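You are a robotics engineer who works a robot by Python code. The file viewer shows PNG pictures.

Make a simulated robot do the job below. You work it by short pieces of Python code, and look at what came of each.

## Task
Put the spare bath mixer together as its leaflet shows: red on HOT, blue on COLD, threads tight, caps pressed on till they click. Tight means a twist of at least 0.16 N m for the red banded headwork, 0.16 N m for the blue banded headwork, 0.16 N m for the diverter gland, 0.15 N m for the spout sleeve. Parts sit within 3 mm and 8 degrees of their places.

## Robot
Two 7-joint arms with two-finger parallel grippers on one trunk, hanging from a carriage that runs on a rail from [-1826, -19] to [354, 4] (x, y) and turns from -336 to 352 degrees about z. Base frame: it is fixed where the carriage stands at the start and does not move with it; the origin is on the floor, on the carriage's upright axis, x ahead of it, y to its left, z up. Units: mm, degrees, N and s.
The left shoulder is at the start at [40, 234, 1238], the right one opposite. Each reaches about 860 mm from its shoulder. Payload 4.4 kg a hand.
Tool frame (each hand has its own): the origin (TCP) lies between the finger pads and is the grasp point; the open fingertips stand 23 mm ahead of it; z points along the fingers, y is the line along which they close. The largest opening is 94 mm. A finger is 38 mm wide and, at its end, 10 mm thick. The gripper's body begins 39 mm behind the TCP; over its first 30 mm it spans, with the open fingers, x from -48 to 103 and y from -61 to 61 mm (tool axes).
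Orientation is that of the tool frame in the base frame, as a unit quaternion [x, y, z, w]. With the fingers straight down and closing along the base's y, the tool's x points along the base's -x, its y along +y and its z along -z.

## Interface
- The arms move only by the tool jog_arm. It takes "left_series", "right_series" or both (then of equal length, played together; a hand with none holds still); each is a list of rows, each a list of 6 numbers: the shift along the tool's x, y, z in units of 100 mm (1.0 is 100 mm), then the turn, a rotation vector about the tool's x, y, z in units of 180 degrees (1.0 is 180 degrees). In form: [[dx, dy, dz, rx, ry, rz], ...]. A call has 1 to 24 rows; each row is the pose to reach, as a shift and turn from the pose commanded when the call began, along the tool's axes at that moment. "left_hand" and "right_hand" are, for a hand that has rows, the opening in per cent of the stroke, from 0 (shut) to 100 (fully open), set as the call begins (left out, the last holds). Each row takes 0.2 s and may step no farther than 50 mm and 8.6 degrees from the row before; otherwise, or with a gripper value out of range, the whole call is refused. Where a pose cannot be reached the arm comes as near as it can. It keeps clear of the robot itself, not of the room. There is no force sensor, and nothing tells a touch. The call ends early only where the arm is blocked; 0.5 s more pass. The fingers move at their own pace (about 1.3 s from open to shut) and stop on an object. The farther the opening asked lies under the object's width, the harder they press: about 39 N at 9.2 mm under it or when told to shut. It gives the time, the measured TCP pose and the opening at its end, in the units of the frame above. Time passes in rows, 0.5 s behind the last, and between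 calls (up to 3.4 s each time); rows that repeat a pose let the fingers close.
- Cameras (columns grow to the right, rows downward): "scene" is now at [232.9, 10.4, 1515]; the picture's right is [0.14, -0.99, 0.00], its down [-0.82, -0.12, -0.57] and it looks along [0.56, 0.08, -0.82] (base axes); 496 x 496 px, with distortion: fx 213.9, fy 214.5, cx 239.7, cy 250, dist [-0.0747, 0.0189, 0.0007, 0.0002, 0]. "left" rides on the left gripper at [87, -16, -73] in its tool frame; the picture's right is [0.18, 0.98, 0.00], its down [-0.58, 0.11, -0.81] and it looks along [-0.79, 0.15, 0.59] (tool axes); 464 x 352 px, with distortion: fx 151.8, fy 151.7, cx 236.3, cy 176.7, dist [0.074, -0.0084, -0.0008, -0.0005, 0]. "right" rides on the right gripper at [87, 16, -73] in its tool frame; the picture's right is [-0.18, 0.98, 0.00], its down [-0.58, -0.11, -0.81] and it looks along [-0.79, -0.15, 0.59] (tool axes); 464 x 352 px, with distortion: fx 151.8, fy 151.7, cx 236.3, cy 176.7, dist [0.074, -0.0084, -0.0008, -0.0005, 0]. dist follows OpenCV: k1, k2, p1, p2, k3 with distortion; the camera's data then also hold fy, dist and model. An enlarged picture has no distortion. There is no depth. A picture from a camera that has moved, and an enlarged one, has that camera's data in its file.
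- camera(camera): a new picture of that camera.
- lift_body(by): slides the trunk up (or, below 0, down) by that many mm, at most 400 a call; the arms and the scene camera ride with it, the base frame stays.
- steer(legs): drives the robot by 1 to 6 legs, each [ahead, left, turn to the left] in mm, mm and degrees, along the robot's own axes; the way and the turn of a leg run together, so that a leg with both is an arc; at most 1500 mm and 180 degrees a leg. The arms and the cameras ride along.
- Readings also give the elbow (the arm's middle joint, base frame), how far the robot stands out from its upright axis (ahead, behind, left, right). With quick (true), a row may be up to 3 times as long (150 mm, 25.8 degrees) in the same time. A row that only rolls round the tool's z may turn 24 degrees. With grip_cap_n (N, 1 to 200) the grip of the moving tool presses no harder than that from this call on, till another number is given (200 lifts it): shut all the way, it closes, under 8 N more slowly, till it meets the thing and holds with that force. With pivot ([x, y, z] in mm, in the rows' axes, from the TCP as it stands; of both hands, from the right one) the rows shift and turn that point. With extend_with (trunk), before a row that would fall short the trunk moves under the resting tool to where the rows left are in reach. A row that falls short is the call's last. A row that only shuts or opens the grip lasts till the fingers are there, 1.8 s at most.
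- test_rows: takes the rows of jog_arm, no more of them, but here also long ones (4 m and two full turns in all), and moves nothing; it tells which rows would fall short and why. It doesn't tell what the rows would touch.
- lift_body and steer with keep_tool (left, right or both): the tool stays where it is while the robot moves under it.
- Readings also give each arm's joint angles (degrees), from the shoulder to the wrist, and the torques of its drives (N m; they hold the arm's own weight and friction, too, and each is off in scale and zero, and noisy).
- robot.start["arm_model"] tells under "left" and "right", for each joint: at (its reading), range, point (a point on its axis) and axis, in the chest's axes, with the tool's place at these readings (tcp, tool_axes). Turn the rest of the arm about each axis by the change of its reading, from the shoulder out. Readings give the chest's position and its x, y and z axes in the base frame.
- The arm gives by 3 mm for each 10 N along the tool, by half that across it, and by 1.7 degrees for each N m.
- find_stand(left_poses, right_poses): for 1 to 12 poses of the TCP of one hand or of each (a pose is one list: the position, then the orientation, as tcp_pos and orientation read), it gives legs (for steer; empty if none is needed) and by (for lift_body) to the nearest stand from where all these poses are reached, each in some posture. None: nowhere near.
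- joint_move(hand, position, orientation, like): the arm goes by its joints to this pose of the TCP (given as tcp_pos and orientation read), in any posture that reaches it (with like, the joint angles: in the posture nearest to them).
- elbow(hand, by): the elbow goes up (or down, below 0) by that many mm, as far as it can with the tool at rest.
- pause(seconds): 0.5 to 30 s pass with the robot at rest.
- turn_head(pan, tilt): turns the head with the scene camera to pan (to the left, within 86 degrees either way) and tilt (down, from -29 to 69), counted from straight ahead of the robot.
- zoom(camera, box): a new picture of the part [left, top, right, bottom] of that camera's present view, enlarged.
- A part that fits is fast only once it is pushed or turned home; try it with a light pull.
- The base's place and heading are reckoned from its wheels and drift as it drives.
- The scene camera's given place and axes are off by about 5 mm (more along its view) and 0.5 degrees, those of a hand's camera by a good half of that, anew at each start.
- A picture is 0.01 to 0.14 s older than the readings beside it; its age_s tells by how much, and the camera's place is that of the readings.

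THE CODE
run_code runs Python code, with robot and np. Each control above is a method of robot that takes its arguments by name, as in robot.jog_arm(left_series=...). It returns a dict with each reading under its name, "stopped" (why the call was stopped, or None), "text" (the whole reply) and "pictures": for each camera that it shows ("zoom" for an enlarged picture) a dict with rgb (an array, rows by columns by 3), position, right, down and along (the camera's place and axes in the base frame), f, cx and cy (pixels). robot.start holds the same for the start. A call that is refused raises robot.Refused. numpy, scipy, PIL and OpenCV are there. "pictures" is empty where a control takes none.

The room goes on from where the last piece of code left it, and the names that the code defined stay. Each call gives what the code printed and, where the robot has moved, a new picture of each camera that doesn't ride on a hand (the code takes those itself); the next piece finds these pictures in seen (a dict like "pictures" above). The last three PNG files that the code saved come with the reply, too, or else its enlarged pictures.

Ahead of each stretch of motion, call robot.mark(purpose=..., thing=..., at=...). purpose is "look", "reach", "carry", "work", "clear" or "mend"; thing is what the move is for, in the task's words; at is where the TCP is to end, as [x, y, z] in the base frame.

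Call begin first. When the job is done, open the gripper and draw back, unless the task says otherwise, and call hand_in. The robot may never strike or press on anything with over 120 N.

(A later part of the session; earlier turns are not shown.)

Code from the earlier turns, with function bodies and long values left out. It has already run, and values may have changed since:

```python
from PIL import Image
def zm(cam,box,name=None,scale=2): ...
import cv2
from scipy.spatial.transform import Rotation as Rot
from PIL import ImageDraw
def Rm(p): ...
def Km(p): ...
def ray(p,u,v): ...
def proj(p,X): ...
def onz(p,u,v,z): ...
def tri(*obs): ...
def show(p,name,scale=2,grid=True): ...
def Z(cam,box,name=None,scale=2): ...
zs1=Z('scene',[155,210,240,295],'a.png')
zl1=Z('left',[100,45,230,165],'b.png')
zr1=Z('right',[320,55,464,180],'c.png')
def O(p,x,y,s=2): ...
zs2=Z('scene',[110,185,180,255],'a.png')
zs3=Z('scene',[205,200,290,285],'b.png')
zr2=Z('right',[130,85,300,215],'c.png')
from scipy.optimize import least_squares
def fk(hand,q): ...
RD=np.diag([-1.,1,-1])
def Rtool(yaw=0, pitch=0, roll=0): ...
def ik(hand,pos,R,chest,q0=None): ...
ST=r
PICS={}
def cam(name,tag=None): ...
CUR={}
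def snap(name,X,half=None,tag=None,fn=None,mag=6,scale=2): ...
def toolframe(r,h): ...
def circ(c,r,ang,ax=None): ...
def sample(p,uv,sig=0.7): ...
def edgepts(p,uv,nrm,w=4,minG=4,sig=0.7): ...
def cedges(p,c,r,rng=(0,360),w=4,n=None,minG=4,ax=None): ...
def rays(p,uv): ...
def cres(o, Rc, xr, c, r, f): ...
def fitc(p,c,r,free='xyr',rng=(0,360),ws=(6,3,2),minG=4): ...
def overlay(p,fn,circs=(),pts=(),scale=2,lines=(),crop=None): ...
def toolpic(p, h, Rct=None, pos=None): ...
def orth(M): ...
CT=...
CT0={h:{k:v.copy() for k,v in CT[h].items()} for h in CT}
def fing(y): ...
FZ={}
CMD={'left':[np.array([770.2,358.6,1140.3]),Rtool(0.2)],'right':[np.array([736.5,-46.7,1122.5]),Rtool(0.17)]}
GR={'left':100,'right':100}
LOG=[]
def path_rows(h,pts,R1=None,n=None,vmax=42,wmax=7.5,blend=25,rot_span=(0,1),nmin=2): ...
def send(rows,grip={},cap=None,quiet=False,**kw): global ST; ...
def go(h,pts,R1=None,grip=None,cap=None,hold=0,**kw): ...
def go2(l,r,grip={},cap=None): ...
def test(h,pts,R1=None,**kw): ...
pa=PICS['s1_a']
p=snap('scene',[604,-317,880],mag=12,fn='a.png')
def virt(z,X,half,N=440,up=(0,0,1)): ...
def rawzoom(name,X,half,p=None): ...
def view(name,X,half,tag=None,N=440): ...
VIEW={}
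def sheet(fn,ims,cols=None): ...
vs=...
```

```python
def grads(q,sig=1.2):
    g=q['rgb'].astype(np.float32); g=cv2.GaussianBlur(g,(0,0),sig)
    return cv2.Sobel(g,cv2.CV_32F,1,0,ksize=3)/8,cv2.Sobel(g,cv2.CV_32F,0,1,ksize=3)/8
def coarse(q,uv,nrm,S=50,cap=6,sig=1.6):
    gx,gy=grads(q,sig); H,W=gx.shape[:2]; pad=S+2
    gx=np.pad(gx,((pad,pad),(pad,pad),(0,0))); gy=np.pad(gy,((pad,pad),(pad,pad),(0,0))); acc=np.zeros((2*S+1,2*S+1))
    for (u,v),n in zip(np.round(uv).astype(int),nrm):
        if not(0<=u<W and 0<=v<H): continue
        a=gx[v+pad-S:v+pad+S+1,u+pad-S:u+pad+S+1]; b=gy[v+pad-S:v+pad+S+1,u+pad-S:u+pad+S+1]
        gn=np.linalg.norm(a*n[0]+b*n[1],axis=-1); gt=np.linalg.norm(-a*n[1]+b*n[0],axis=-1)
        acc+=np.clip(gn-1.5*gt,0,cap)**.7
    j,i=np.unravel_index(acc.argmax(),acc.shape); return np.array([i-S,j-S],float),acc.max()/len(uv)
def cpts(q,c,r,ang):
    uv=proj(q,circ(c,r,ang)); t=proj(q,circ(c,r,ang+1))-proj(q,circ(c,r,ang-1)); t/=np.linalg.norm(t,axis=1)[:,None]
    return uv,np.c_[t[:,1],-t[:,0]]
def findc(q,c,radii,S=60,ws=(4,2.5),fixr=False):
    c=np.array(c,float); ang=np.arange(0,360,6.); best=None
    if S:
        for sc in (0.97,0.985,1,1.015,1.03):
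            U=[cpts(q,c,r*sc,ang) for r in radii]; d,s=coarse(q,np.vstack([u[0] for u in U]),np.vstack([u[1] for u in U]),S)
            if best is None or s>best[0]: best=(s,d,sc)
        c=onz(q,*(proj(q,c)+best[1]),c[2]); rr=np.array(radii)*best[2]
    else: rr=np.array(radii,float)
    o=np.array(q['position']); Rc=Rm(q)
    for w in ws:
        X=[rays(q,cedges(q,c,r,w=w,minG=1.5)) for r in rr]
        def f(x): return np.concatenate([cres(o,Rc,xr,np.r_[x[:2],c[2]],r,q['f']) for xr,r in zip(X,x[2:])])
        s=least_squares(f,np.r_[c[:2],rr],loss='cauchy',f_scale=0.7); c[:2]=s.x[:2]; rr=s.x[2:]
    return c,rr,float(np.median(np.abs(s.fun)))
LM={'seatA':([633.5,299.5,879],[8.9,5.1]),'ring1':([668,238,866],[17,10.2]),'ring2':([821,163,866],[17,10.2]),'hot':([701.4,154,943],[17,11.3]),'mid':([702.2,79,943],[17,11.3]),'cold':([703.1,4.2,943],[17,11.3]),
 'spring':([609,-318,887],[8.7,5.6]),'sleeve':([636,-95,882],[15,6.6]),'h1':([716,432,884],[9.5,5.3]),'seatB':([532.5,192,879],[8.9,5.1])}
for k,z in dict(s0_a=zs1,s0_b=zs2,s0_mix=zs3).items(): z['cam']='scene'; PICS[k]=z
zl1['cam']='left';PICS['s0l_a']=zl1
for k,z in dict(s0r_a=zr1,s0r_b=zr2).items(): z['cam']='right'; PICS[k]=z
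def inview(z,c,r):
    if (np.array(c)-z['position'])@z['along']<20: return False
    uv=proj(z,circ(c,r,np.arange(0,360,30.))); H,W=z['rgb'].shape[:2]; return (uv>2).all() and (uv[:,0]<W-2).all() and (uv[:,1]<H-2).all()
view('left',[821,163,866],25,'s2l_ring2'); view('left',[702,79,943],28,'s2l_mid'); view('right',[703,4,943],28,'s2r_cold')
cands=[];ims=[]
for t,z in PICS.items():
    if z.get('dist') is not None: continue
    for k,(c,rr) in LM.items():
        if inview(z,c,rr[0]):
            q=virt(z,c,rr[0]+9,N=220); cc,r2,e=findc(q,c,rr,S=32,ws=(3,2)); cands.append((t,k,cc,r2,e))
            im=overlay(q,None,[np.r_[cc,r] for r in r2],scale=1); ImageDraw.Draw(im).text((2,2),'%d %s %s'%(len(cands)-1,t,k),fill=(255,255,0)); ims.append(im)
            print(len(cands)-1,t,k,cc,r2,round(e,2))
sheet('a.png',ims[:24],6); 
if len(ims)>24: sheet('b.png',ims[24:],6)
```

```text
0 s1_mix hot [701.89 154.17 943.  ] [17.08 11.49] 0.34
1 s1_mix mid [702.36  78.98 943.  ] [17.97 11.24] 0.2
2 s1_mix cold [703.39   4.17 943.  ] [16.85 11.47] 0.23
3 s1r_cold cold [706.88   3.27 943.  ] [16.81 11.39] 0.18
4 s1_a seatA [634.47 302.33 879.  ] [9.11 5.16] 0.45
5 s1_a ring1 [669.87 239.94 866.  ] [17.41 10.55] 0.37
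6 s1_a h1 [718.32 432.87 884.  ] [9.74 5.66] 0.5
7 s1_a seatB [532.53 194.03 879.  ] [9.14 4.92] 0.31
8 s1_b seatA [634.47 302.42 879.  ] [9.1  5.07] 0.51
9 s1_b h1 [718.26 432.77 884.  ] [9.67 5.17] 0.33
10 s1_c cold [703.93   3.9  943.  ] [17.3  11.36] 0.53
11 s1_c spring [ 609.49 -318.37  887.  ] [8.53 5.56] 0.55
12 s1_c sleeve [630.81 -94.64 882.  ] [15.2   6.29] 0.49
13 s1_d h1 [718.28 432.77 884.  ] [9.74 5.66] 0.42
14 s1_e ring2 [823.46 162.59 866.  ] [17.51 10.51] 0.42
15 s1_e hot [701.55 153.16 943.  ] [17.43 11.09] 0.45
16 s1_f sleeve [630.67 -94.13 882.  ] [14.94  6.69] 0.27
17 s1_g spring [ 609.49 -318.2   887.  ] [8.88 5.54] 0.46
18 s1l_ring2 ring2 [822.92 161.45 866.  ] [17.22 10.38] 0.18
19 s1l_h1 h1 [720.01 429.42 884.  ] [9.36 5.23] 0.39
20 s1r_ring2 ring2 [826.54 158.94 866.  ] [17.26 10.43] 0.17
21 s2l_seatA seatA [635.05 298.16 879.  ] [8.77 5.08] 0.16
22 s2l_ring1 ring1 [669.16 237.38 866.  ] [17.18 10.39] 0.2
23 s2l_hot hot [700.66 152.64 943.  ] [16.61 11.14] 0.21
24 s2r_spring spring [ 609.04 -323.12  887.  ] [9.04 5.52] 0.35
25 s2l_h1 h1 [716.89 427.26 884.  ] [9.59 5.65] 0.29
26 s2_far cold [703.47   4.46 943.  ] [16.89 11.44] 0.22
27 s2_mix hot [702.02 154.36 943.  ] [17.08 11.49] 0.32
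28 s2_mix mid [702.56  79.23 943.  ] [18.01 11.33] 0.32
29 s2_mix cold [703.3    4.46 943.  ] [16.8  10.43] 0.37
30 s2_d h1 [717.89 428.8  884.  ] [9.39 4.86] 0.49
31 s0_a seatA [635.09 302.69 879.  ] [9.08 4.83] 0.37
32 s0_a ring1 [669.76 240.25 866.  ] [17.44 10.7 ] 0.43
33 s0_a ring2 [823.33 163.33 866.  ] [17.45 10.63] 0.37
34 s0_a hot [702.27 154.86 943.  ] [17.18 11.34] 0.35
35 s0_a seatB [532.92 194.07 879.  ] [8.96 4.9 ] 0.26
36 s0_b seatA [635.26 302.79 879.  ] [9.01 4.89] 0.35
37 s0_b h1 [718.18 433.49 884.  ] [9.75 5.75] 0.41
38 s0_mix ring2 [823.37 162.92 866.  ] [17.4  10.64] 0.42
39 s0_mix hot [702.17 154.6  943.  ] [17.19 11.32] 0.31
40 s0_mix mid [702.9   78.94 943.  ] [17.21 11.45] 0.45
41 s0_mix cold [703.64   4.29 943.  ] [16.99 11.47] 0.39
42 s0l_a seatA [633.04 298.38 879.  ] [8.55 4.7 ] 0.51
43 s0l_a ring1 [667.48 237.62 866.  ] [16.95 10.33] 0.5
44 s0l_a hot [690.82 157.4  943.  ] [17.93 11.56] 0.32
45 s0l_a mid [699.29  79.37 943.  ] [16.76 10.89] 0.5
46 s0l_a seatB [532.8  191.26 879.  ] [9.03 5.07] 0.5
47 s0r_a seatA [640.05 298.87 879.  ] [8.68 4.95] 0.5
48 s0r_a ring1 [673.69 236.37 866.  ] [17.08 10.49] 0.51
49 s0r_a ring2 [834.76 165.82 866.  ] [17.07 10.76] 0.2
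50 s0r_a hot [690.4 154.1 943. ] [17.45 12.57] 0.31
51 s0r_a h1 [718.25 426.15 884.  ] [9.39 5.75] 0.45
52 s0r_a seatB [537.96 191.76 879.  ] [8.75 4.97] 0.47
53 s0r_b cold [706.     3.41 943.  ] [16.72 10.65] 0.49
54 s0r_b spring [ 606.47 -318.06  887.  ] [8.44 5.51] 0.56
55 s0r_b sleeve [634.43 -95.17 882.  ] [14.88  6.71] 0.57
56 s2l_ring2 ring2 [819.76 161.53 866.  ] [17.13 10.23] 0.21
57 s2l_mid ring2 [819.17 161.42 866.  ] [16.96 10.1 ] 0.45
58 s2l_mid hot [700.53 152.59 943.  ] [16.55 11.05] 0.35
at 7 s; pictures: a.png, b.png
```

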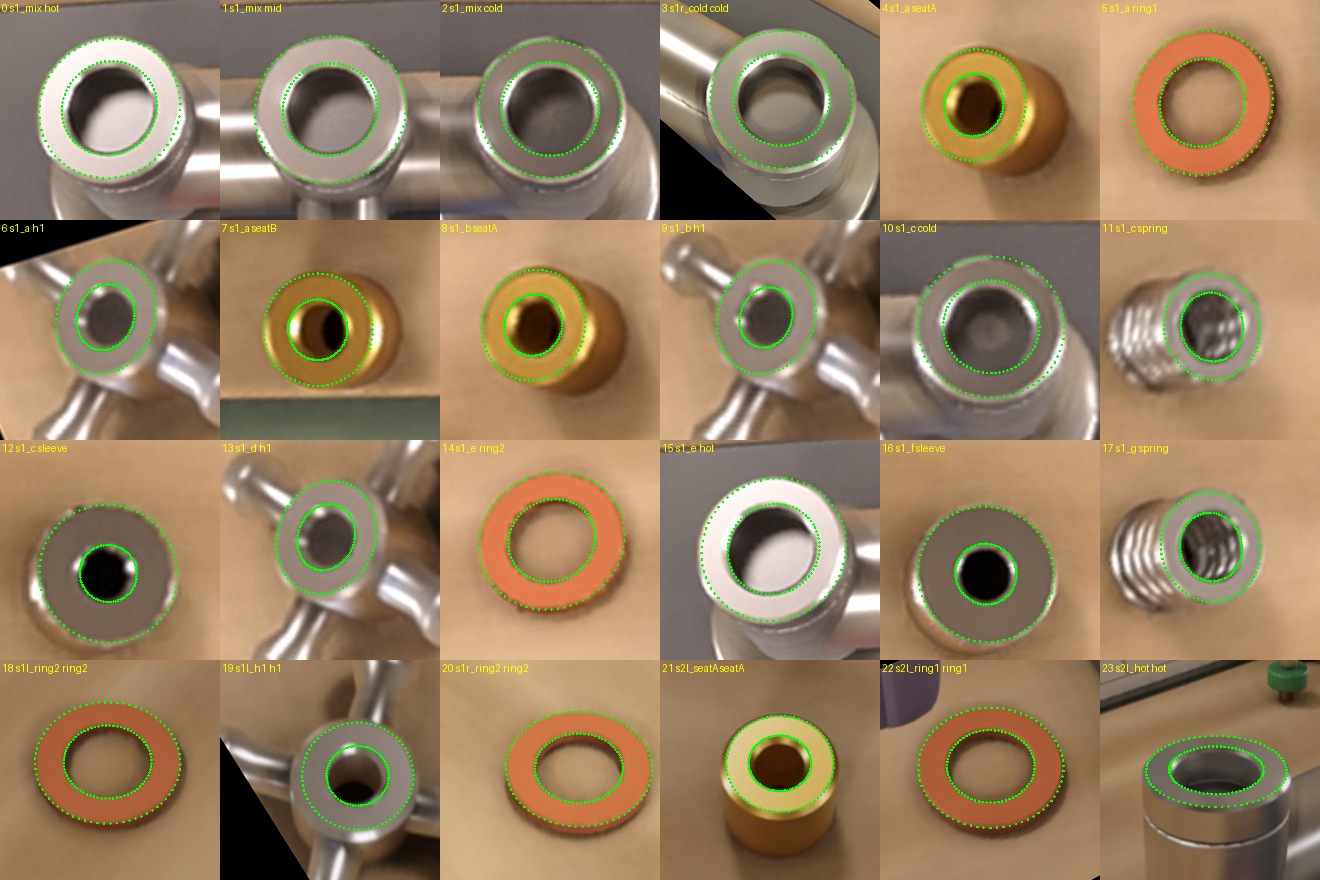

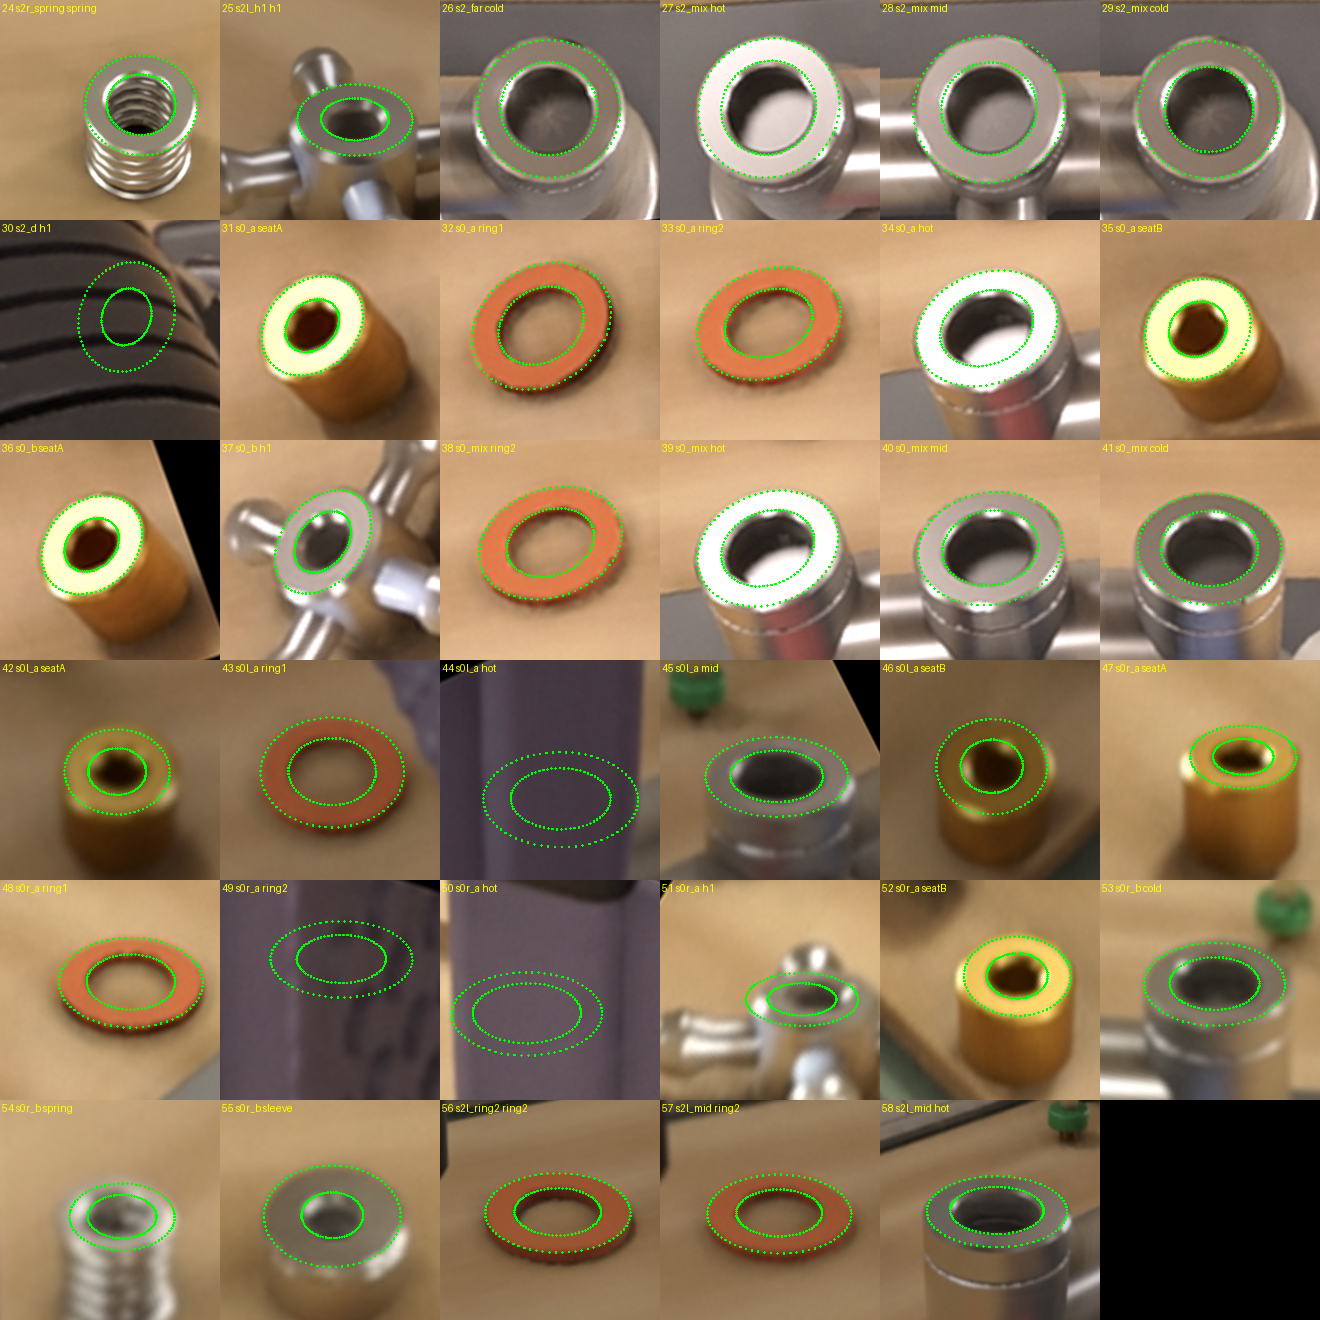

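```python
print([ (PICS[k]['position'],np.array(PICS[k]['along']).tolist()) for k in ('s1_scene','s2_scene')])
OBS=[]; SHOT={}
def shotkey(z): return (z['cam'],)+tuple(np.round(z['position'],1))+tuple(np.round(z['along'],4))
def addobs(z,k,X,sig,grp=1,rad=None,rsig=None):
    # z: raw picture (given pose); X: any 3D point on the seen ray in the given pose's terms; sig in mm at the thing
    s=shotkey(z); SHOT.setdefault(s,dict(cam=z['cam'],o=np.array(z['position'],float),R=Rm(z),grp=grp))
    d=Rm(z)@(np.array(X)-z['position']); D=np.linalg.norm(d)
    OBS.append(dict(s=s,k=k,d=d/D,sig=sig/D,rad=None if rad is None else (rad[0],rad[1]/D,(rsig or 0.08)/D)))
bad={30,44,49,50,15,10,11,12,8,9,36,57,58,29,1,28,51}
for i,(t,k,cc,r2,e) in enumerate(cands):
    if i in bad: continue
    z=PICS[t]; sig=0.12 if (t[2]!='_' and t[1]!='0') else 0.25
    if k in('h1','spring','sleeve'): sig*=1.5
    fam={'hot':'sock','mid':'sock','cold':'sock','ring1':'ring','ring2':'ring','seatA':'seat','seatB':'seat'}.get(k)
    addobs(z,k,cc,sig,grp=0 if t[1]=='0' else 1,rad=(fam,r2.mean()) if fam and sig<0.2 else None)
LMP={k:np.array(v[0],float) for k,v in LM.items()}
EXTRA=[]
SAMEZ=[('hot','mid',.05),('hot','cold',.05),('ring1','ring2',.05),('seatA','seatB',.05)]
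def runBA(st=0.3,sr=0.03,verbose=True):
    global CAL,SHC,RAD,BAcov
    cams=['scene','left','right']; shots=list(SHOT); lms=sorted({o['k'] for o in OBS}); fams=sorted({o['rad'][0] for o in OBS if o['rad']})
    si={s:i for i,s in enumerate(shots)}; li={k:i for i,k in enumerate(lms)}; nS=len(shots); nL=len(lms)
    So=np.array([SHOT[s]['o'] for s in shots]); SR=np.array([SHOT[s]['R'] for s in shots]); Sc=np.array([cams.index(SHOT[s]['cam']) for s in shots]); Sg=np.array([SHOT[s]['grp']==0 for s in shots])
    os_=np.array([si[o['s']] for o in OBS]); ol=np.array([li[o['k']] for o in OBS]); od=np.array([o['d'] for o in OBS]); osig=np.array([o['sig'] for o in OBS])
    e1=np.cross(od,[0,1,0]); e1/=np.linalg.norm(e1,axis=1)[:,None]; e2=np.cross(od,e1)
    ri=[i for i,o in enumerate(OBS) if o['rad']]; rf=np.array([fams.index(OBS[i]['rad'][0]) for i in ri],int); rv=np.array([OBS[i]['rad'][1] for i in ri]); rs=np.array([OBS[i]['rad'][2] for i in ri])
    def un(x): return x[:18].reshape(3,6),x[18:21],x[21:21+6*nS].reshape(nS,6),x[21+6*nS:21+6*nS+3*nL].reshape(nL,3),x[21+6*nS+3*nL:]
    def poses(C,G,Sx):
        R=Rot.from_rotvec(np.radians(C[Sc,3:]+Sx[:,3:])).as_matrix()@SR
        o=So+np.einsum('sji,sj->si',SR,C[Sc,:3])+Sx[:,:3]
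        Rg=Rot.from_euler('z',G[2],degrees=True).as_matrix()
        o=np.where(Sg[:,None],(o-[290,0,0])@Rg.T+[290+G[0],G[1],0],o); R=np.where(Sg[:,None,None],R@Rg.T,R); return o,R
    def f(x):
        C,G,Sx,Lx,F=un(x); o,R=poses(C,G,Sx); y=np.einsum('nij,nj->ni',R[os_],Lx[ol]-o[os_]); D=np.linalg.norm(y,axis=1); y/=D[:,None]
        r=np.r_[(y*e1).sum(1)/osig,(y*e2).sum(1)/osig,(F[rf]/D[ri]-rv)/rs]; r=np.sign(r)*np.sqrt(2*4*(np.sqrt(1+r*r/4)-1))
        out=[r,(C[0]/[4,4,6,.5,.5,.5]),(C[1:]/[2.5,2.5,2.5,.3,.3,.3]).ravel(),G/[2,2,.2],(Sx/[st,st,st,sr,sr,sr]).ravel()]
        out.append([(Lx[li[a],2]-Lx[li[b],2])/s for a,b,s in SAMEZ if a in li and b in li])
        out.append(((Lx-np.array([LMP[k] for k in lms]))/50).ravel())
        for fn in EXTRA: out.append(fn({c:C[i] for i,c in enumerate(cams)},{k:Lx[li[k]] for k in lms}))
        return np.concatenate(out)
    x0=np.r_[np.zeros(21+6*nS),np.array([LMP[k] for k in lms]).ravel(),np.full(len(fams),10.)]
    s=least_squares(f,x0,method='lm'); C,G,Sx,Lx,F=un(s.x); sd=np.sqrt(np.diag(np.linalg.inv(s.jac.T@s.jac))); dC,_,_,dL,_=un(sd)
    CAL={c:C[i] for i,c in enumerate(cams)}; SHC={k:Sx[si[k]] for k in shots}; RAD=dict(zip(fams,F))
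    for k in lms: LMP[k]=Lx[li[k]]
    n=len(OBS); print('cost',round(2*s.cost,1),'obs',2*n,'rms',np.sqrt(np.mean(s.fun[:2*n]**2)).round(2),'G',G,'shot rms',Sx.std(0))
    if verbose:
        for i,c in enumerate(cams): print(c,C[i],'+-',dC[i])
        for k in lms: print(' ',k,Lx[li[k]],'+-',dL[li[k]])
        print(RAD)
        for i,o in enumerate(OBS):
            e=np.hypot(s.fun[i],s.fun[n+i])
            if e>3: print('  outlier',i,o['s'][:4],o['k'],round(e,1))
for st,sr in((0.05,0.005),(0.3,0.03),(0.8,0.08)): runBA(st,sr,verbose=st<.5)
```

```text
[(array([ 523.1,   14.5, 1592.2]), [0.5599, 0.0813, -0.8246]), (array([ 523.5,   14.5, 1593.4]), [0.56, 0.0814, -0.8245])]
cost 79.6 obs 84 rms 0.91 G [ 0.53  0.93 -0.05] shot rms [0.02 0.01 0.01 0.   0.   0.  ]
scene [-1.69 -1.51  3.11  0.17 -0.42  0.  ] +- [1.89 1.75 1.78 0.07 0.12 0.06]
left [0.68 0.12 1.   0.05 0.26 0.13] +- [1.67 1.69 1.71 0.06 0.11 0.04]
right [-1.86 -0.17 -1.6  -0.21 -0.02  0.18] +- [1.64 1.69 1.7  0.12 0.1  0.08]
  cold [704.53   1.63 941.78] +- [1.66 1.67 1.72]
  h1 [721.74 429.68 879.52] +- [1.77 1.74 1.74]
  hot [703.29 151.04 941.78] +- [1.67 1.67 1.72]
  mid [703.73  76.02 941.77] +- [1.68 1.69 1.72]
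  ring1 [671.83 236.44 863.36] +- [1.69 1.7  1.72]
  ring2 [824.95 158.8  863.35] +- [1.7  1.77 1.72]
  seatA [636.26 297.93 878.44] +- [1.71 1.7  1.73]
  seatB [534.74 190.79 878.45] +- [1.68 1.66 1.73]
  sleeve [631.27 -96.31 882.6 ] +- [1.74 1.7  1.98]
  spring [ 610.47 -325.7   879.58] +- [1.75 1.66 1.98]
{'ring': np.float64(13.938479583470414), 'seat': np.float64(6.92790468144219), 'sock': np.float64(14.124750148900644)}
  outlier 38 ('right', np.float64(359.0), np.float64(-32.1), np.float64(1195.8)) cold 3.5
cost 51.2 obs 84 rms 0.65 G [ 0.23  0.56 -0.02] shot rms [0.15 0.15 0.1  0.01 0.01 0.01]
scene [-1.99 -2.16  3.17  0.16 -0.44  0.02] +- [1.98 1.8  1.87 0.08 0.14 0.09]
left [1.07 0.36 1.22 0.11 0.28 0.18] +- [1.72 1.72 1.73 0.08 0.13 0.08]
right [-2.54 -0.56 -1.47 -0.08 -0.12  0.08] +- [1.68 1.73 1.72 0.14 0.13 0.1 ]
  cold [705.11   1.67 942.  ] +- [1.69 1.71 1.78]
  h1 [722.11 429.69 879.75] +- [1.85 1.88 1.85]
  hot [703.86 151.19 942.  ] +- [1.7  1.71 1.78]
  mid [704.55  76.1  942.  ] +- [1.71 1.73 1.78]
  ring1 [672.3  236.59 863.78] +- [1.72 1.77 1.82]
  ring2 [825.5  158.98 863.78] +- [1.77 1.84 1.82]
  seatA [636.85 298.11 878.46] +- [1.76 1.78 1.82]
  seatB [535.23 190.85 878.47] +- [1.71 1.7  1.82]
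  sleeve [631.94 -96.61 882.08] +- [1.78 1.75 2.03]
  spring [ 610.88 -325.89  879.22] +- [1.82 1.75 2.07]
{'ring': np.float64(13.930735281339993), 'seat': np.float64(6.926832283829508), 'sock': np.float64(14.117156574021141)}
cost 37.2 obs 84 rms 0.53 G [ 0.14  0.04 -0.  ] shot rms [0.26 0.33 0.29 0.02 0.02 0.03]
at 7 s; pictures: none, as the robot has not moved
```

```python
runBA(0.2,0.02,verbose=False)
CT0['left']['R']=orth(np.array([[0.1833,0.9830,0.0],[-0.5808,0.1083,-0.8068],[-0.7931,0.1479,0.5908]]))
CT0['right']['R']=orth(np.array([[-0.1833,0.9830,0.0],[-0.5808,-0.1083,-0.8068],[-0.7931,-0.1479,0.5908]]))
for h in CT: CT[h]['R']=Rot.from_rotvec(np.radians(CAL[h][3:])).as_matrix()@CT0[h]['R']
CT['left']['pos']=np.array([87,-14,-72.]); CT['right']['pos']=np.array([87,16.5,-73.])
FW={}
for h in('left','right'):
    for s in(-1,1): FW[h,s,0]=(FZ[h,s],94.05)
    row=[]
    for s in(-1,1):
        u,v=proj(toolpic(CUR[h],h),[5,s*24,5]); w=110; hh=w*352/464
        z=Z(h,[u-w/2,v-hh/2,u+w/2,v+hh/2]); FW[h,s,1]=(z,ST[h+'_grip_width'])
        row.append(np.array(overlay(toolpic(z,h),None,lines=[fing(s*ST[h+'_grip_width']/2)],scale=2)))
    Image.fromarray(np.hstack(row)).save(h+'_f.png')
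```

```text
cost 58.5 obs 84 rms 0.7 G [ 0.35  0.71 -0.02] shot rms [0.12 0.1  0.07 0.01 0.   0.01]
at 7 s; pictures: left_f.png, right_f.png
```

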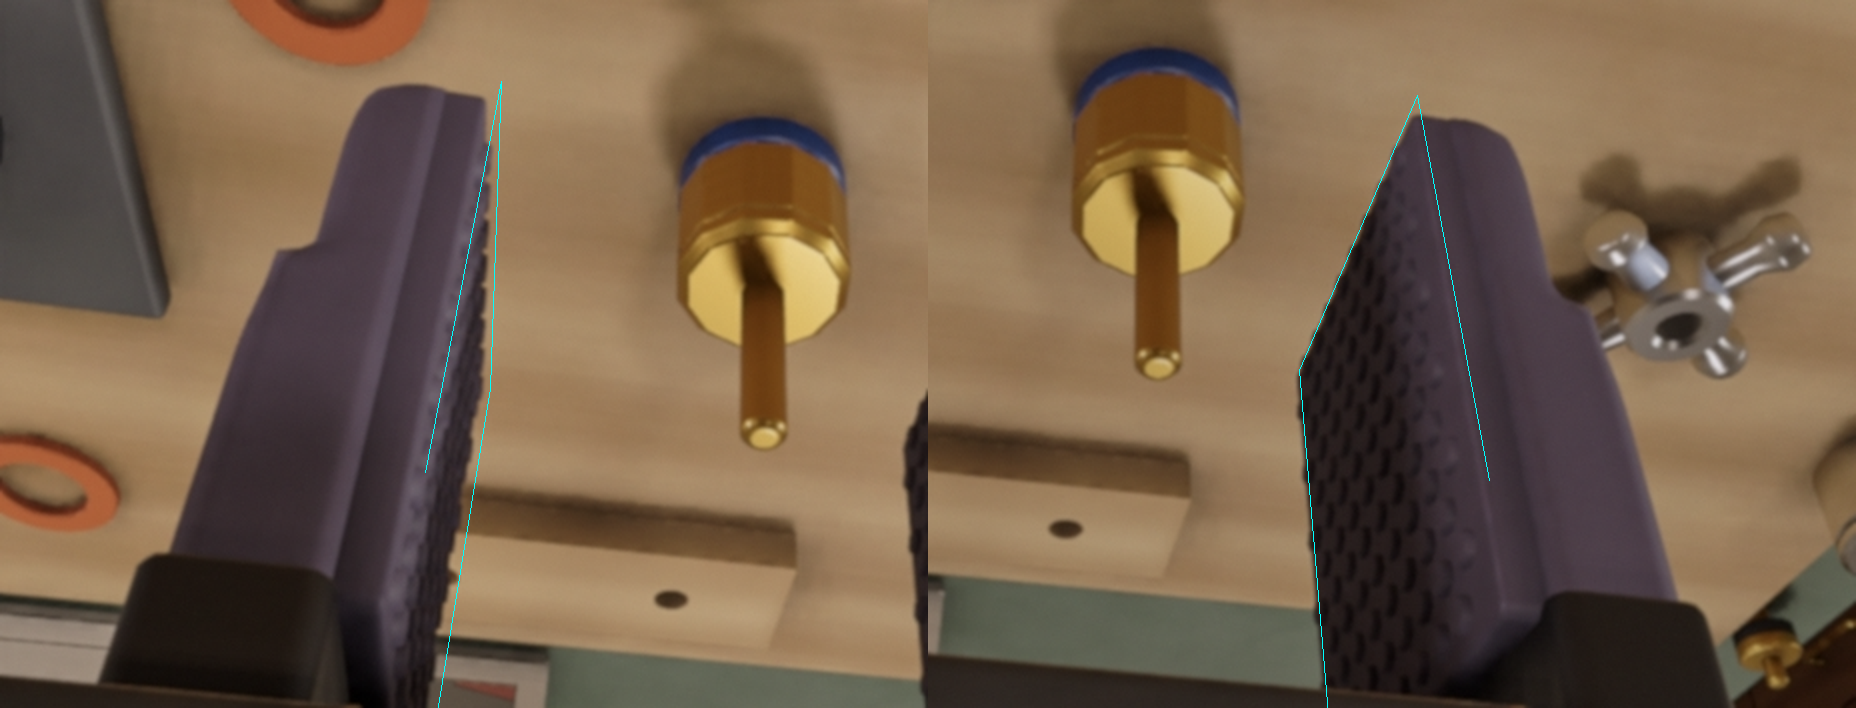

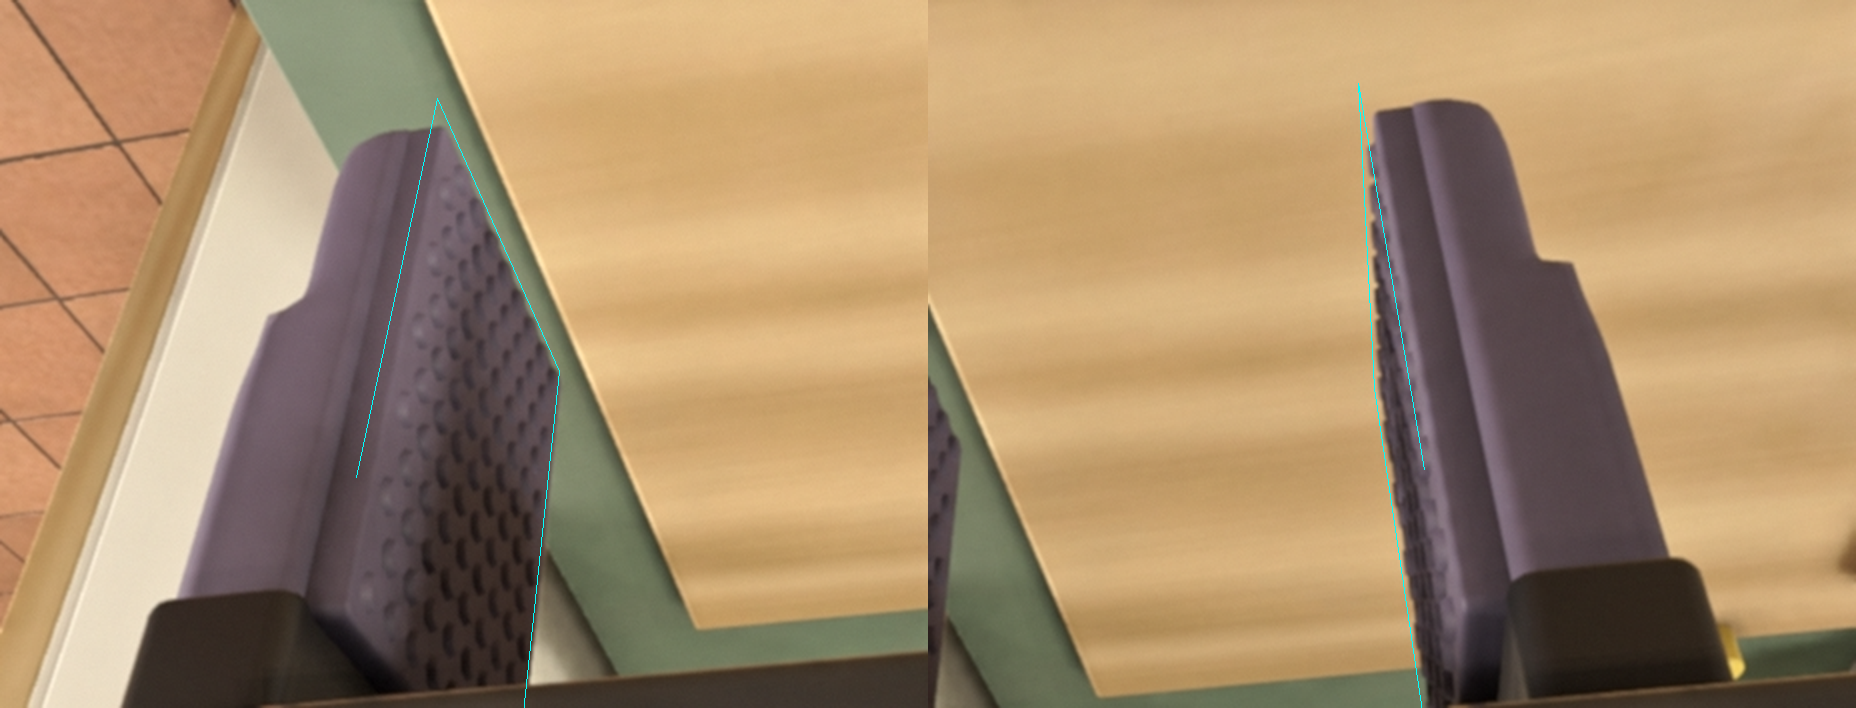

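```python
PK={('left',-1,0):dict(n=(462,110),f=(508,368),t=(268,543)),('left',1,0):dict(n=(480,146),f=(338,362),t=(618,562)),
('left',-1,1):dict(n=(484,99),t=(381,602)),('left',1,1):dict(n=(485,118),f=(373,365),t=(578,612)),
('right',-1,0):dict(n=(466,151),f=(597,355)),('right',1,0):dict(n=(472,126),f=(433,375),t=(650,556)),
('right',-1,1):dict(n=(443,127),f=(558,372),t=(346,606)),('right',1,1):dict(n=(447,112),t=(534,603))}
def ff(x):
    out=[]; a,b,d=x[6:9]
    for (h,s,i),pk in PK.items():
        z,w=FW[h,s,i]; w={0:94.05,1:46.0}[i]; q=toolpic(z,h,pos=x[:3] if h=='left' else x[3:6])
        for k,uv in pk.items():
            X={'n':[a,s*(w/2+b),22.7],'f':[-a,s*(w/2+b),22.7],'t':[a,s*(w/2+b),d]}[k]
            out+=list(proj(q,X)-(np.array(uv)/2-.5))
    return np.array(out)
s=least_squares(ff,[87,-14,-72,87,16.5,-73,17.5,0.5,-25],loss='soft_l1'); print(s.x,np.abs(s.fun).mean(),np.sqrt(np.diag(np.linalg.inv(s.jac.T@s.jac))))
print(s.fun.round(1))
for h,g in (('left',[87.4,-16.6,-72]),('right',[88,18.4,-73.3])): print(h,'BA says',np.array(g)+CT0[h]['R'].T@CAL[h][:3])
print(CAL)
```

```text
[ 87.99 -13.53 -72.06  89.12  16.1  -73.47  17.97   0.86 -28.28] 1.423576926488472 [0.41 0.09 0.46 0.48 0.11 0.52 0.16 0.16 0.3 ]
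[-0.9  0.6 -0.2  0.2  0.7  0.2 -3.  -2.7  1.7 -8.3 -0.2 -4.3 -0.4  1.2 -0.9  2.6  1.4 -0.7  1.5  3.6  0.3 -0.7 -1.4 -0.7 -1.  -1.9  1.2 -0.9  0.2  0.6 -1.6
 -3.8  1.6 -0.4  0.5  2.6  1.2  1.2 -0.5 -0.2 -0.2  1.9]
left BA says [ 86.4  -15.49 -71.52]
right BA says [ 89.97  16.37 -73.84]
{'scene': array([-1.91, -2.05,  3.21,  0.17, -0.44,  0.01]), 'left': array([0.91, 0.31, 1.24, 0.09, 0.28, 0.17]), 'right': array([-2.36, -0.49, -1.58, -0.11, -0.08,  0.1 ])}
at 7 s; pictures: none, as the robot has not moved
```

```python
CT['left']['pos']=np.array([87.6,-13.7,-72.0]); CT['right']['pos']=np.array([89.2,16.2,-73.6])
def cor(z):
    q={k:v for k,v in z.items() if not k.startswith('_g')}; C=CAL[z['cam']]; R=Rm(z); q['position']=np.array(z['position'])+R.T@C[:3]
    q['right'],q['down'],q['along']=Rot.from_rotvec(np.radians(C[3:])).as_matrix()@R; q['raw']=z; return q
def tcp(h,z=None):
    q=cor(CUR[h] if z is None else z); CT[h]['R']=Rot.from_rotvec(np.radians(CAL[h][3:])).as_matrix()@CT0[h]['R']
    Rt=Rm(q).T@CT[h]['R']; return q['position']-Rt@CT[h]['pos'],Rt
def rerr(Ra,Rb): return np.degrees(Rot.from_matrix(Ra@Rb.T).as_rotvec())
for h in CT:
    t,Rt=tcp(h); print(h,t,t-CMD[h][0],rerr(Rt,CMD[h][1]))
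def zat(q,u,v,c,r):
    # height at which the ray through (u,v) meets the vertical cylinder (c,r); r>0 front side, r<0 back side
    o,d=ray(q,u,v); a=d[:2]@d[:2]; e=o[:2]-np.array(c[:2]); b=e@d[:2]; disc=max(b*b-a*(e@e-r*r),0); t=(-b-np.sign(r)*np.sqrt(disc))/a; return o[2]+t*d[2]
def cv_(tag,X,half,N=660): return virt(cor(PICS[tag]),X,half,N)
qa=cv_('s2l_seatA',LMP['seatA']-[0,0,6],18); qh=cv_('s2l_hot',LMP['hot']-[0,0,3],24); qs=cv_('s2r_spring',LMP['spring']-[0,0,8],18); qr=cv_('s2l_ring1',LMP['ring1'],22)
def C_(c,dz,r): return np.r_[np.array(c[:3])+[0,0,dz],r]
sheet('a.png',[overlay(qa,None,[C_(LMP['seatA'],0,8.7),C_(LMP['seatA'],-1,9.7),C_(LMP['seatA'],-17,9.7)],scale=1),overlay(qh,None,[C_(LMP['hot'],0,17),C_(LMP['hot'],-1,10.3),C_(LMP['hot'],-10,10.3)],scale=1),
 overlay(qs,None,[C_(LMP['spring'],0,9),C_(LMP['spring'],-20,9.5)],scale=1),overlay(qr,None,[C_(LMP['ring1'],0,17.3),C_(LMP['ring1'],-3,17.5),C_(LMP['ring1'],-3,10.3)],scale=1)],2)
print(LMP)
```

```text
left [632.42 297.7  990.11] [ 0.42 -1.3   0.11] [ 0.18 -0.16  0.3 ]
right [ 602.46 -317.97 1000.52] [-0.54 -0.97  0.52] [ 0.04 -0.12  0.21]
{'seatA': array([636.71, 298.02, 878.48]), 'ring1': array([672.2 , 236.52, 863.67]), 'ring2': array([825.35, 158.89, 863.66]), 'hot': array([703.73, 151.12, 941.94]), 'mid': array([704.36,  76.06, 941.93]), 'cold': array([704.96,   1.65, 941.94]), 'spring': array([ 610.74, -325.89,  879.26]), 'sleeve': array([631.76, -96.54, 882.17]), 'h1': array([722.06, 429.65, 879.66]), 'seatB': array([535.14, 190.82, 878.48])}
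at 7 s; pictures: a.png
```

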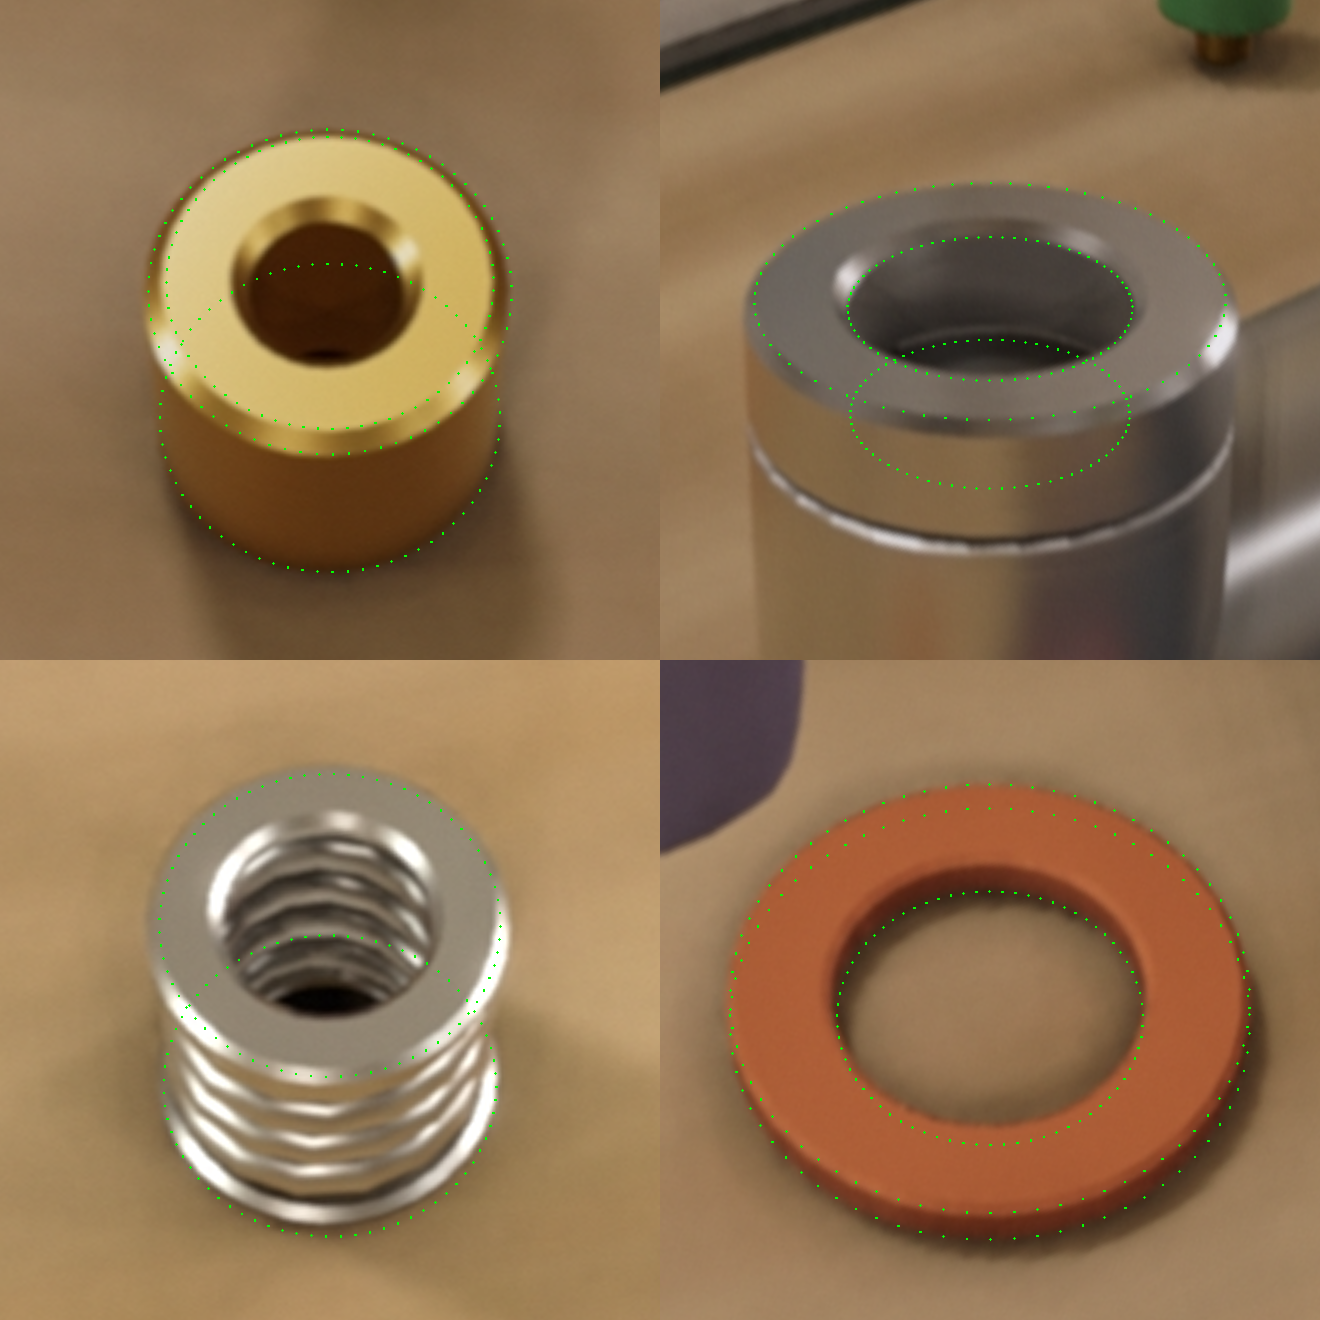

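```python
OFF={}
def sync(h,tag=None,quiet=False):
    cam(h,tag); t,Rt=tcp(h); OFF[h]=(t-CMD[h][0],Rt@CMD[h][1].T)
    if not quiet: print(h,'true',t,'off',OFF[h][0],'rot',rerr(Rt,CMD[h][1]),'tilt',rerr(Rt,RD))
    return t,Rt
def aim(h,pts,R=None,fixrot=True):
    if np.ndim(pts)==1: pts=[pts]
    return dict(pts=[np.array(p,float)-OFF[h][0] for p in pts],R1=None if R is None else (OFF[h][1].T@R if fixrot else R))
sync('left'); sync('right')
robot.mark(purpose='reach',thing='brass valve seat (left hand) and spring (right hand)',at=[636.7,298,894.5])
l=aim('left',[[636.7,298,935],[636.7,298,894.5]],Rtool(0)); rr=aim('right',[[610.7,-325.9,935],[610.7,-325.9,895]],Rtool(0))
go2(dict(vmax=28,**l),dict(vmax=28,**rr),grip={'left':36,'right':36})
sync('left','s3_left'); sync('right','s3_right')
def look(h,X,half,tag=None,N=440):
    z=rawzoom(h,X,half,cor(CUR[h])); 
    if tag: PICS[tag]=z
    return virt(cor(z),X,half,N)
qa=look('left',LMP['seatA']-[0,0,5],26,'s3l_seatA',660); qs=look('right',LMP['spring']-[0,0,5],26,'s3r_spring',660)
ca,ra,e=findc(qa,LMP['seatA'],[8.7,5.05],S=30); print(ca,ra,e)
cs_,rs_,e=findc(qs,LMP['spring'],[8.8,5.7],S=30); print(cs_,rs_,e)
sheet('a.png',[overlay(qa,None,[np.r_[ca,r] for r in ra],scale=1),overlay(qs,None,[np.r_[cs_,r] for r in rs_],scale=1)])
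```

```text
left true [632.42 297.7  990.11] off [ 0.42 -1.3   0.11] rot [ 0.18 -0.16  0.3 ] tilt [ 0.18 -0.16  0.3 ]
right true [ 602.46 -317.97 1000.52] off [-0.54 -0.97  0.52] rot [ 0.04 -0.12  0.21] tilt [ 0.04 -0.12  0.21]
left t 9.0 cmd [636.3 299.3 894.4] read-cmd [1.3 1.7 5.9] rot [ 0.52 -0.39  0.07] grip 35.3 
    q [30.7, 60.8, -65.8, 120.8, 51.7, -78.9, 57.3] tq [8.68, 10.85, 1.42, 1.94, -0.1, 0.58, -0.17]
right t 9.0 cmd [ 611.2 -324.9  894.5] read-cmd [-0.1  0.   0.7] rot [-0.08 -0.01  0.21] grip 35.9 
    q [44.2, 69.0, -86.5, 122.7, 53.0, -67.3, 61.2] tq [12.05, 10.68, 6.79, 3.37, 0.23, 0.26, 0.18]
left true [639.59 298.16 900.49] off [ 3.31 -1.14  6.1 ] rot [ 0.47 -0.35  0.09] tilt [ 0.29 -0.19 -0.21]
right true [ 610.9  -324.04  895.85] off [-0.35  0.89  1.37] rot [ 0.05 -0.07 -0.  ] tilt [ 0.01  0.06 -0.21]
[638.78 300.83 878.48] [8.3  4.85] 0.769959834697447
[ 611.64 -324.39  879.26] [9.05 6.2 ] 0.3234153248334324
at 9 s; pictures: scene, a.png
```

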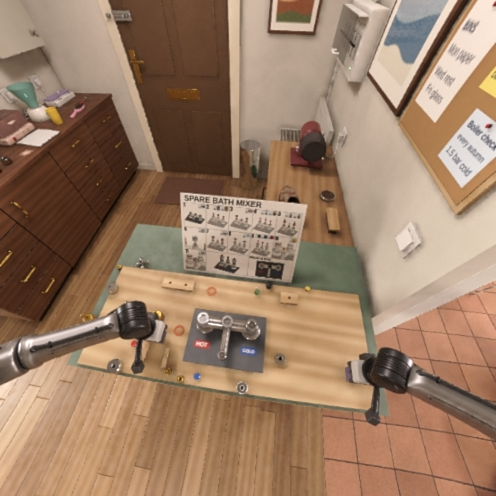

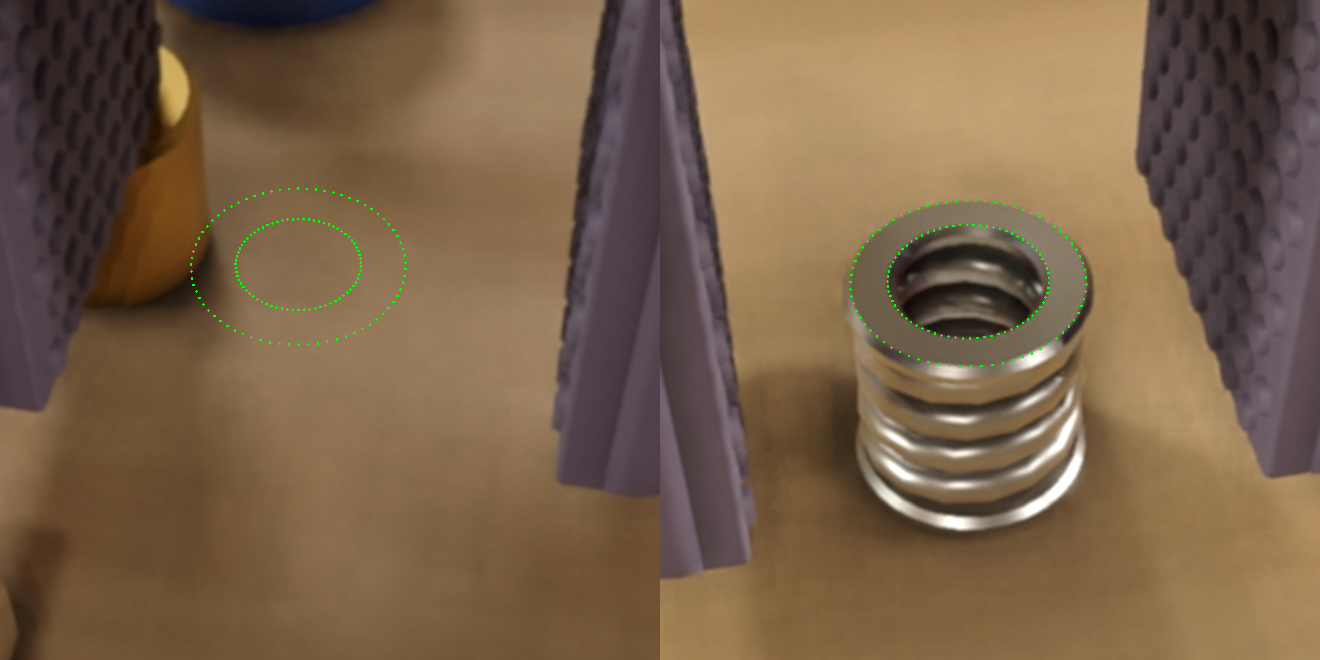

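```python
cam('scene','s3_scene')
q1=look('left',[660,305,875],60,N=660); q2=look('scene',[620,270,870],120,N=660)
sheet('a.png',[q1,q2]); show(CUR['left'],'b.png')
print(onz(qa,110,300,861),onz(qa,205,230,861))
```

```text
[647.83 319.84 861.  ] [657.84 313.21 861.  ]
at 9 s; pictures: a.png, b.png
```

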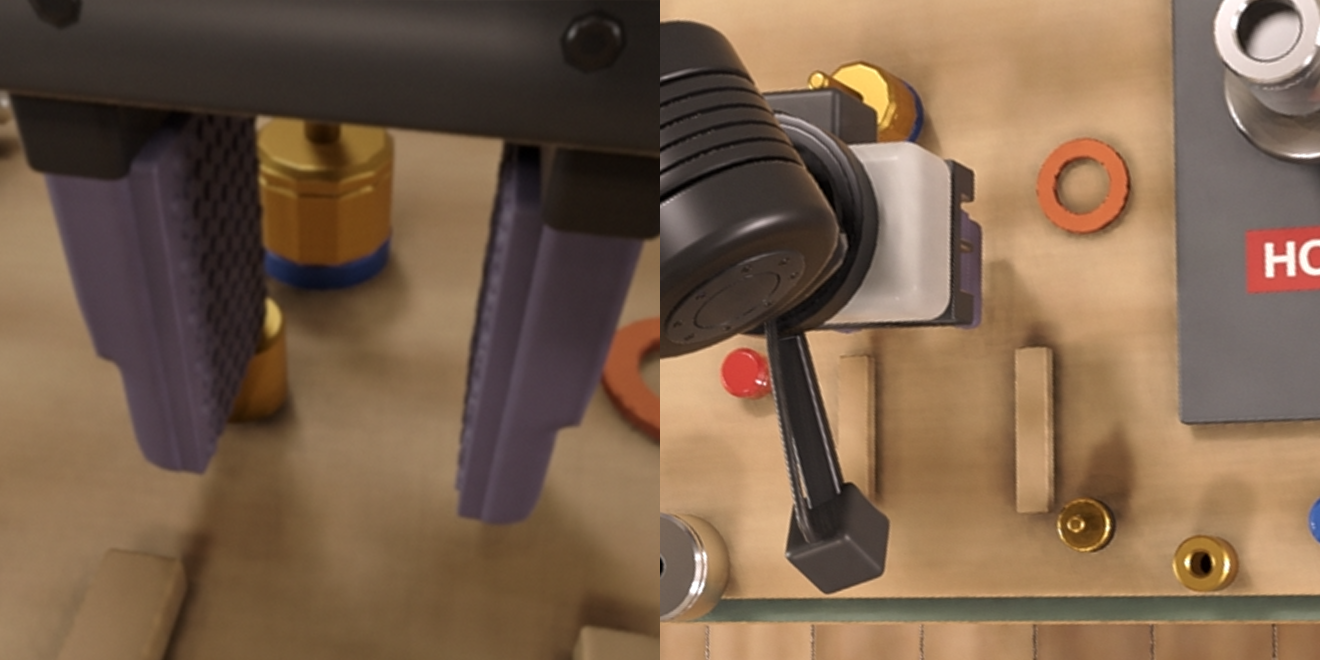

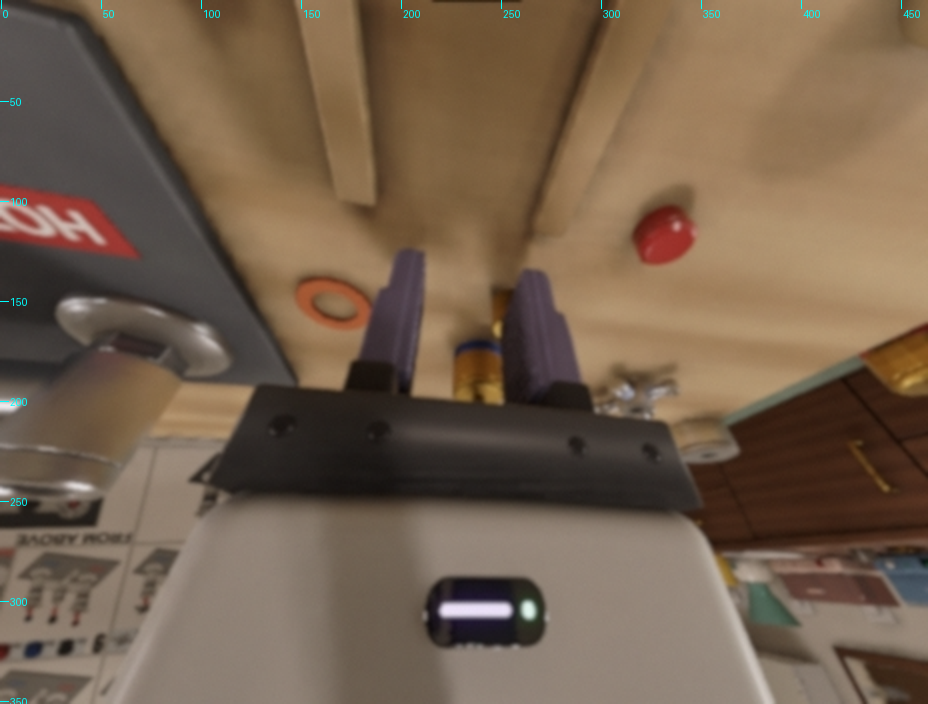

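```python
OFF['left']=(np.array([0.4,-1.0,0.5]),Rot.from_rotvec(np.radians([.15,-.15,.2])).as_matrix())
addobs(PICS['s3r_spring'],'spring',np.array(PICS['s3r_spring']['position'])+Rm(PICS['s3r_spring']).T@(Rm(qs['src'])@(cs_-qs['position'])),0.12)
robot.mark(purpose='mend',thing='brass valve seat',at=[656,321,925])
rows=path_rows('left',**aim('left',[[637,298,920],[656,321,925]]),blend=10,n=6)
send({'left':rows,'right':[[0]*6]*6},grip={'right':0},cap=14)
sync('left','s4_left'); sync('right','s4_right')
qa=look('left',[657,322,873],26,'s4l_seatA',660); qs=look('right',LMP['spring']-[0,0,5],26,'s4r_spring',660)
ca,ra,e=findc(qa,[657,322,878.5],[8.7,5.05],S=90); print(ca,ra,e)
cs_,rs_,e=findc(qs,LMP['spring'],[9,6.1],S=40); print(cs_,rs_,e)
sheet('a.png',[overlay(qa,None,[np.r_[ca,r] for r in ra],scale=1),overlay(qs,None,[np.r_[cs_,r] for r in rs_],scale=1)])
```

```text
left t 11.3 cmd [655.6 322.  924.5] read-cmd [-1.  -0.4 -1.1] rot [-0.17  0.07 -0.05] grip 35.8 
    q [33.0, 63.6, -63.4, 119.7, 57.3, -79.2, 53.0] tq [14.15, 12.07, 4.71, 6.21, 0.01, 0.12, -0.08]
right t 11.3 cmd [ 611.2 -324.9  894.5] read-cmd [-0.3 -0.3  0.9] rot [-0.08 -0.12  0.21] grip 18.2 
    q [44.1, 69.0, -86.4, 122.8, 53.0, -67.2, 61.2] tq [11.2, 9.83, 5.87, 2.66, 0.1, 0.22, 0.19]
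left true [656.54 320.45 923.28] off [ 0.94 -1.55 -1.22] rot [-0.09  0.15  0.16] tilt [-0.27  0.31 -0.14]
right true [ 610.71 -324.32  896.06] off [-0.53  0.61  1.58] rot [ 0.07 -0.08 -0.01] tilt [ 0.03  0.04 -0.22]
[654.43 322.54 878.5 ] [8.69 5.01] 0.2635260507252265
[ 611.6  -324.54  879.26] [9.05 6.2 ] 0.30644646674639386
at 11 s; pictures: scene, a.png
```

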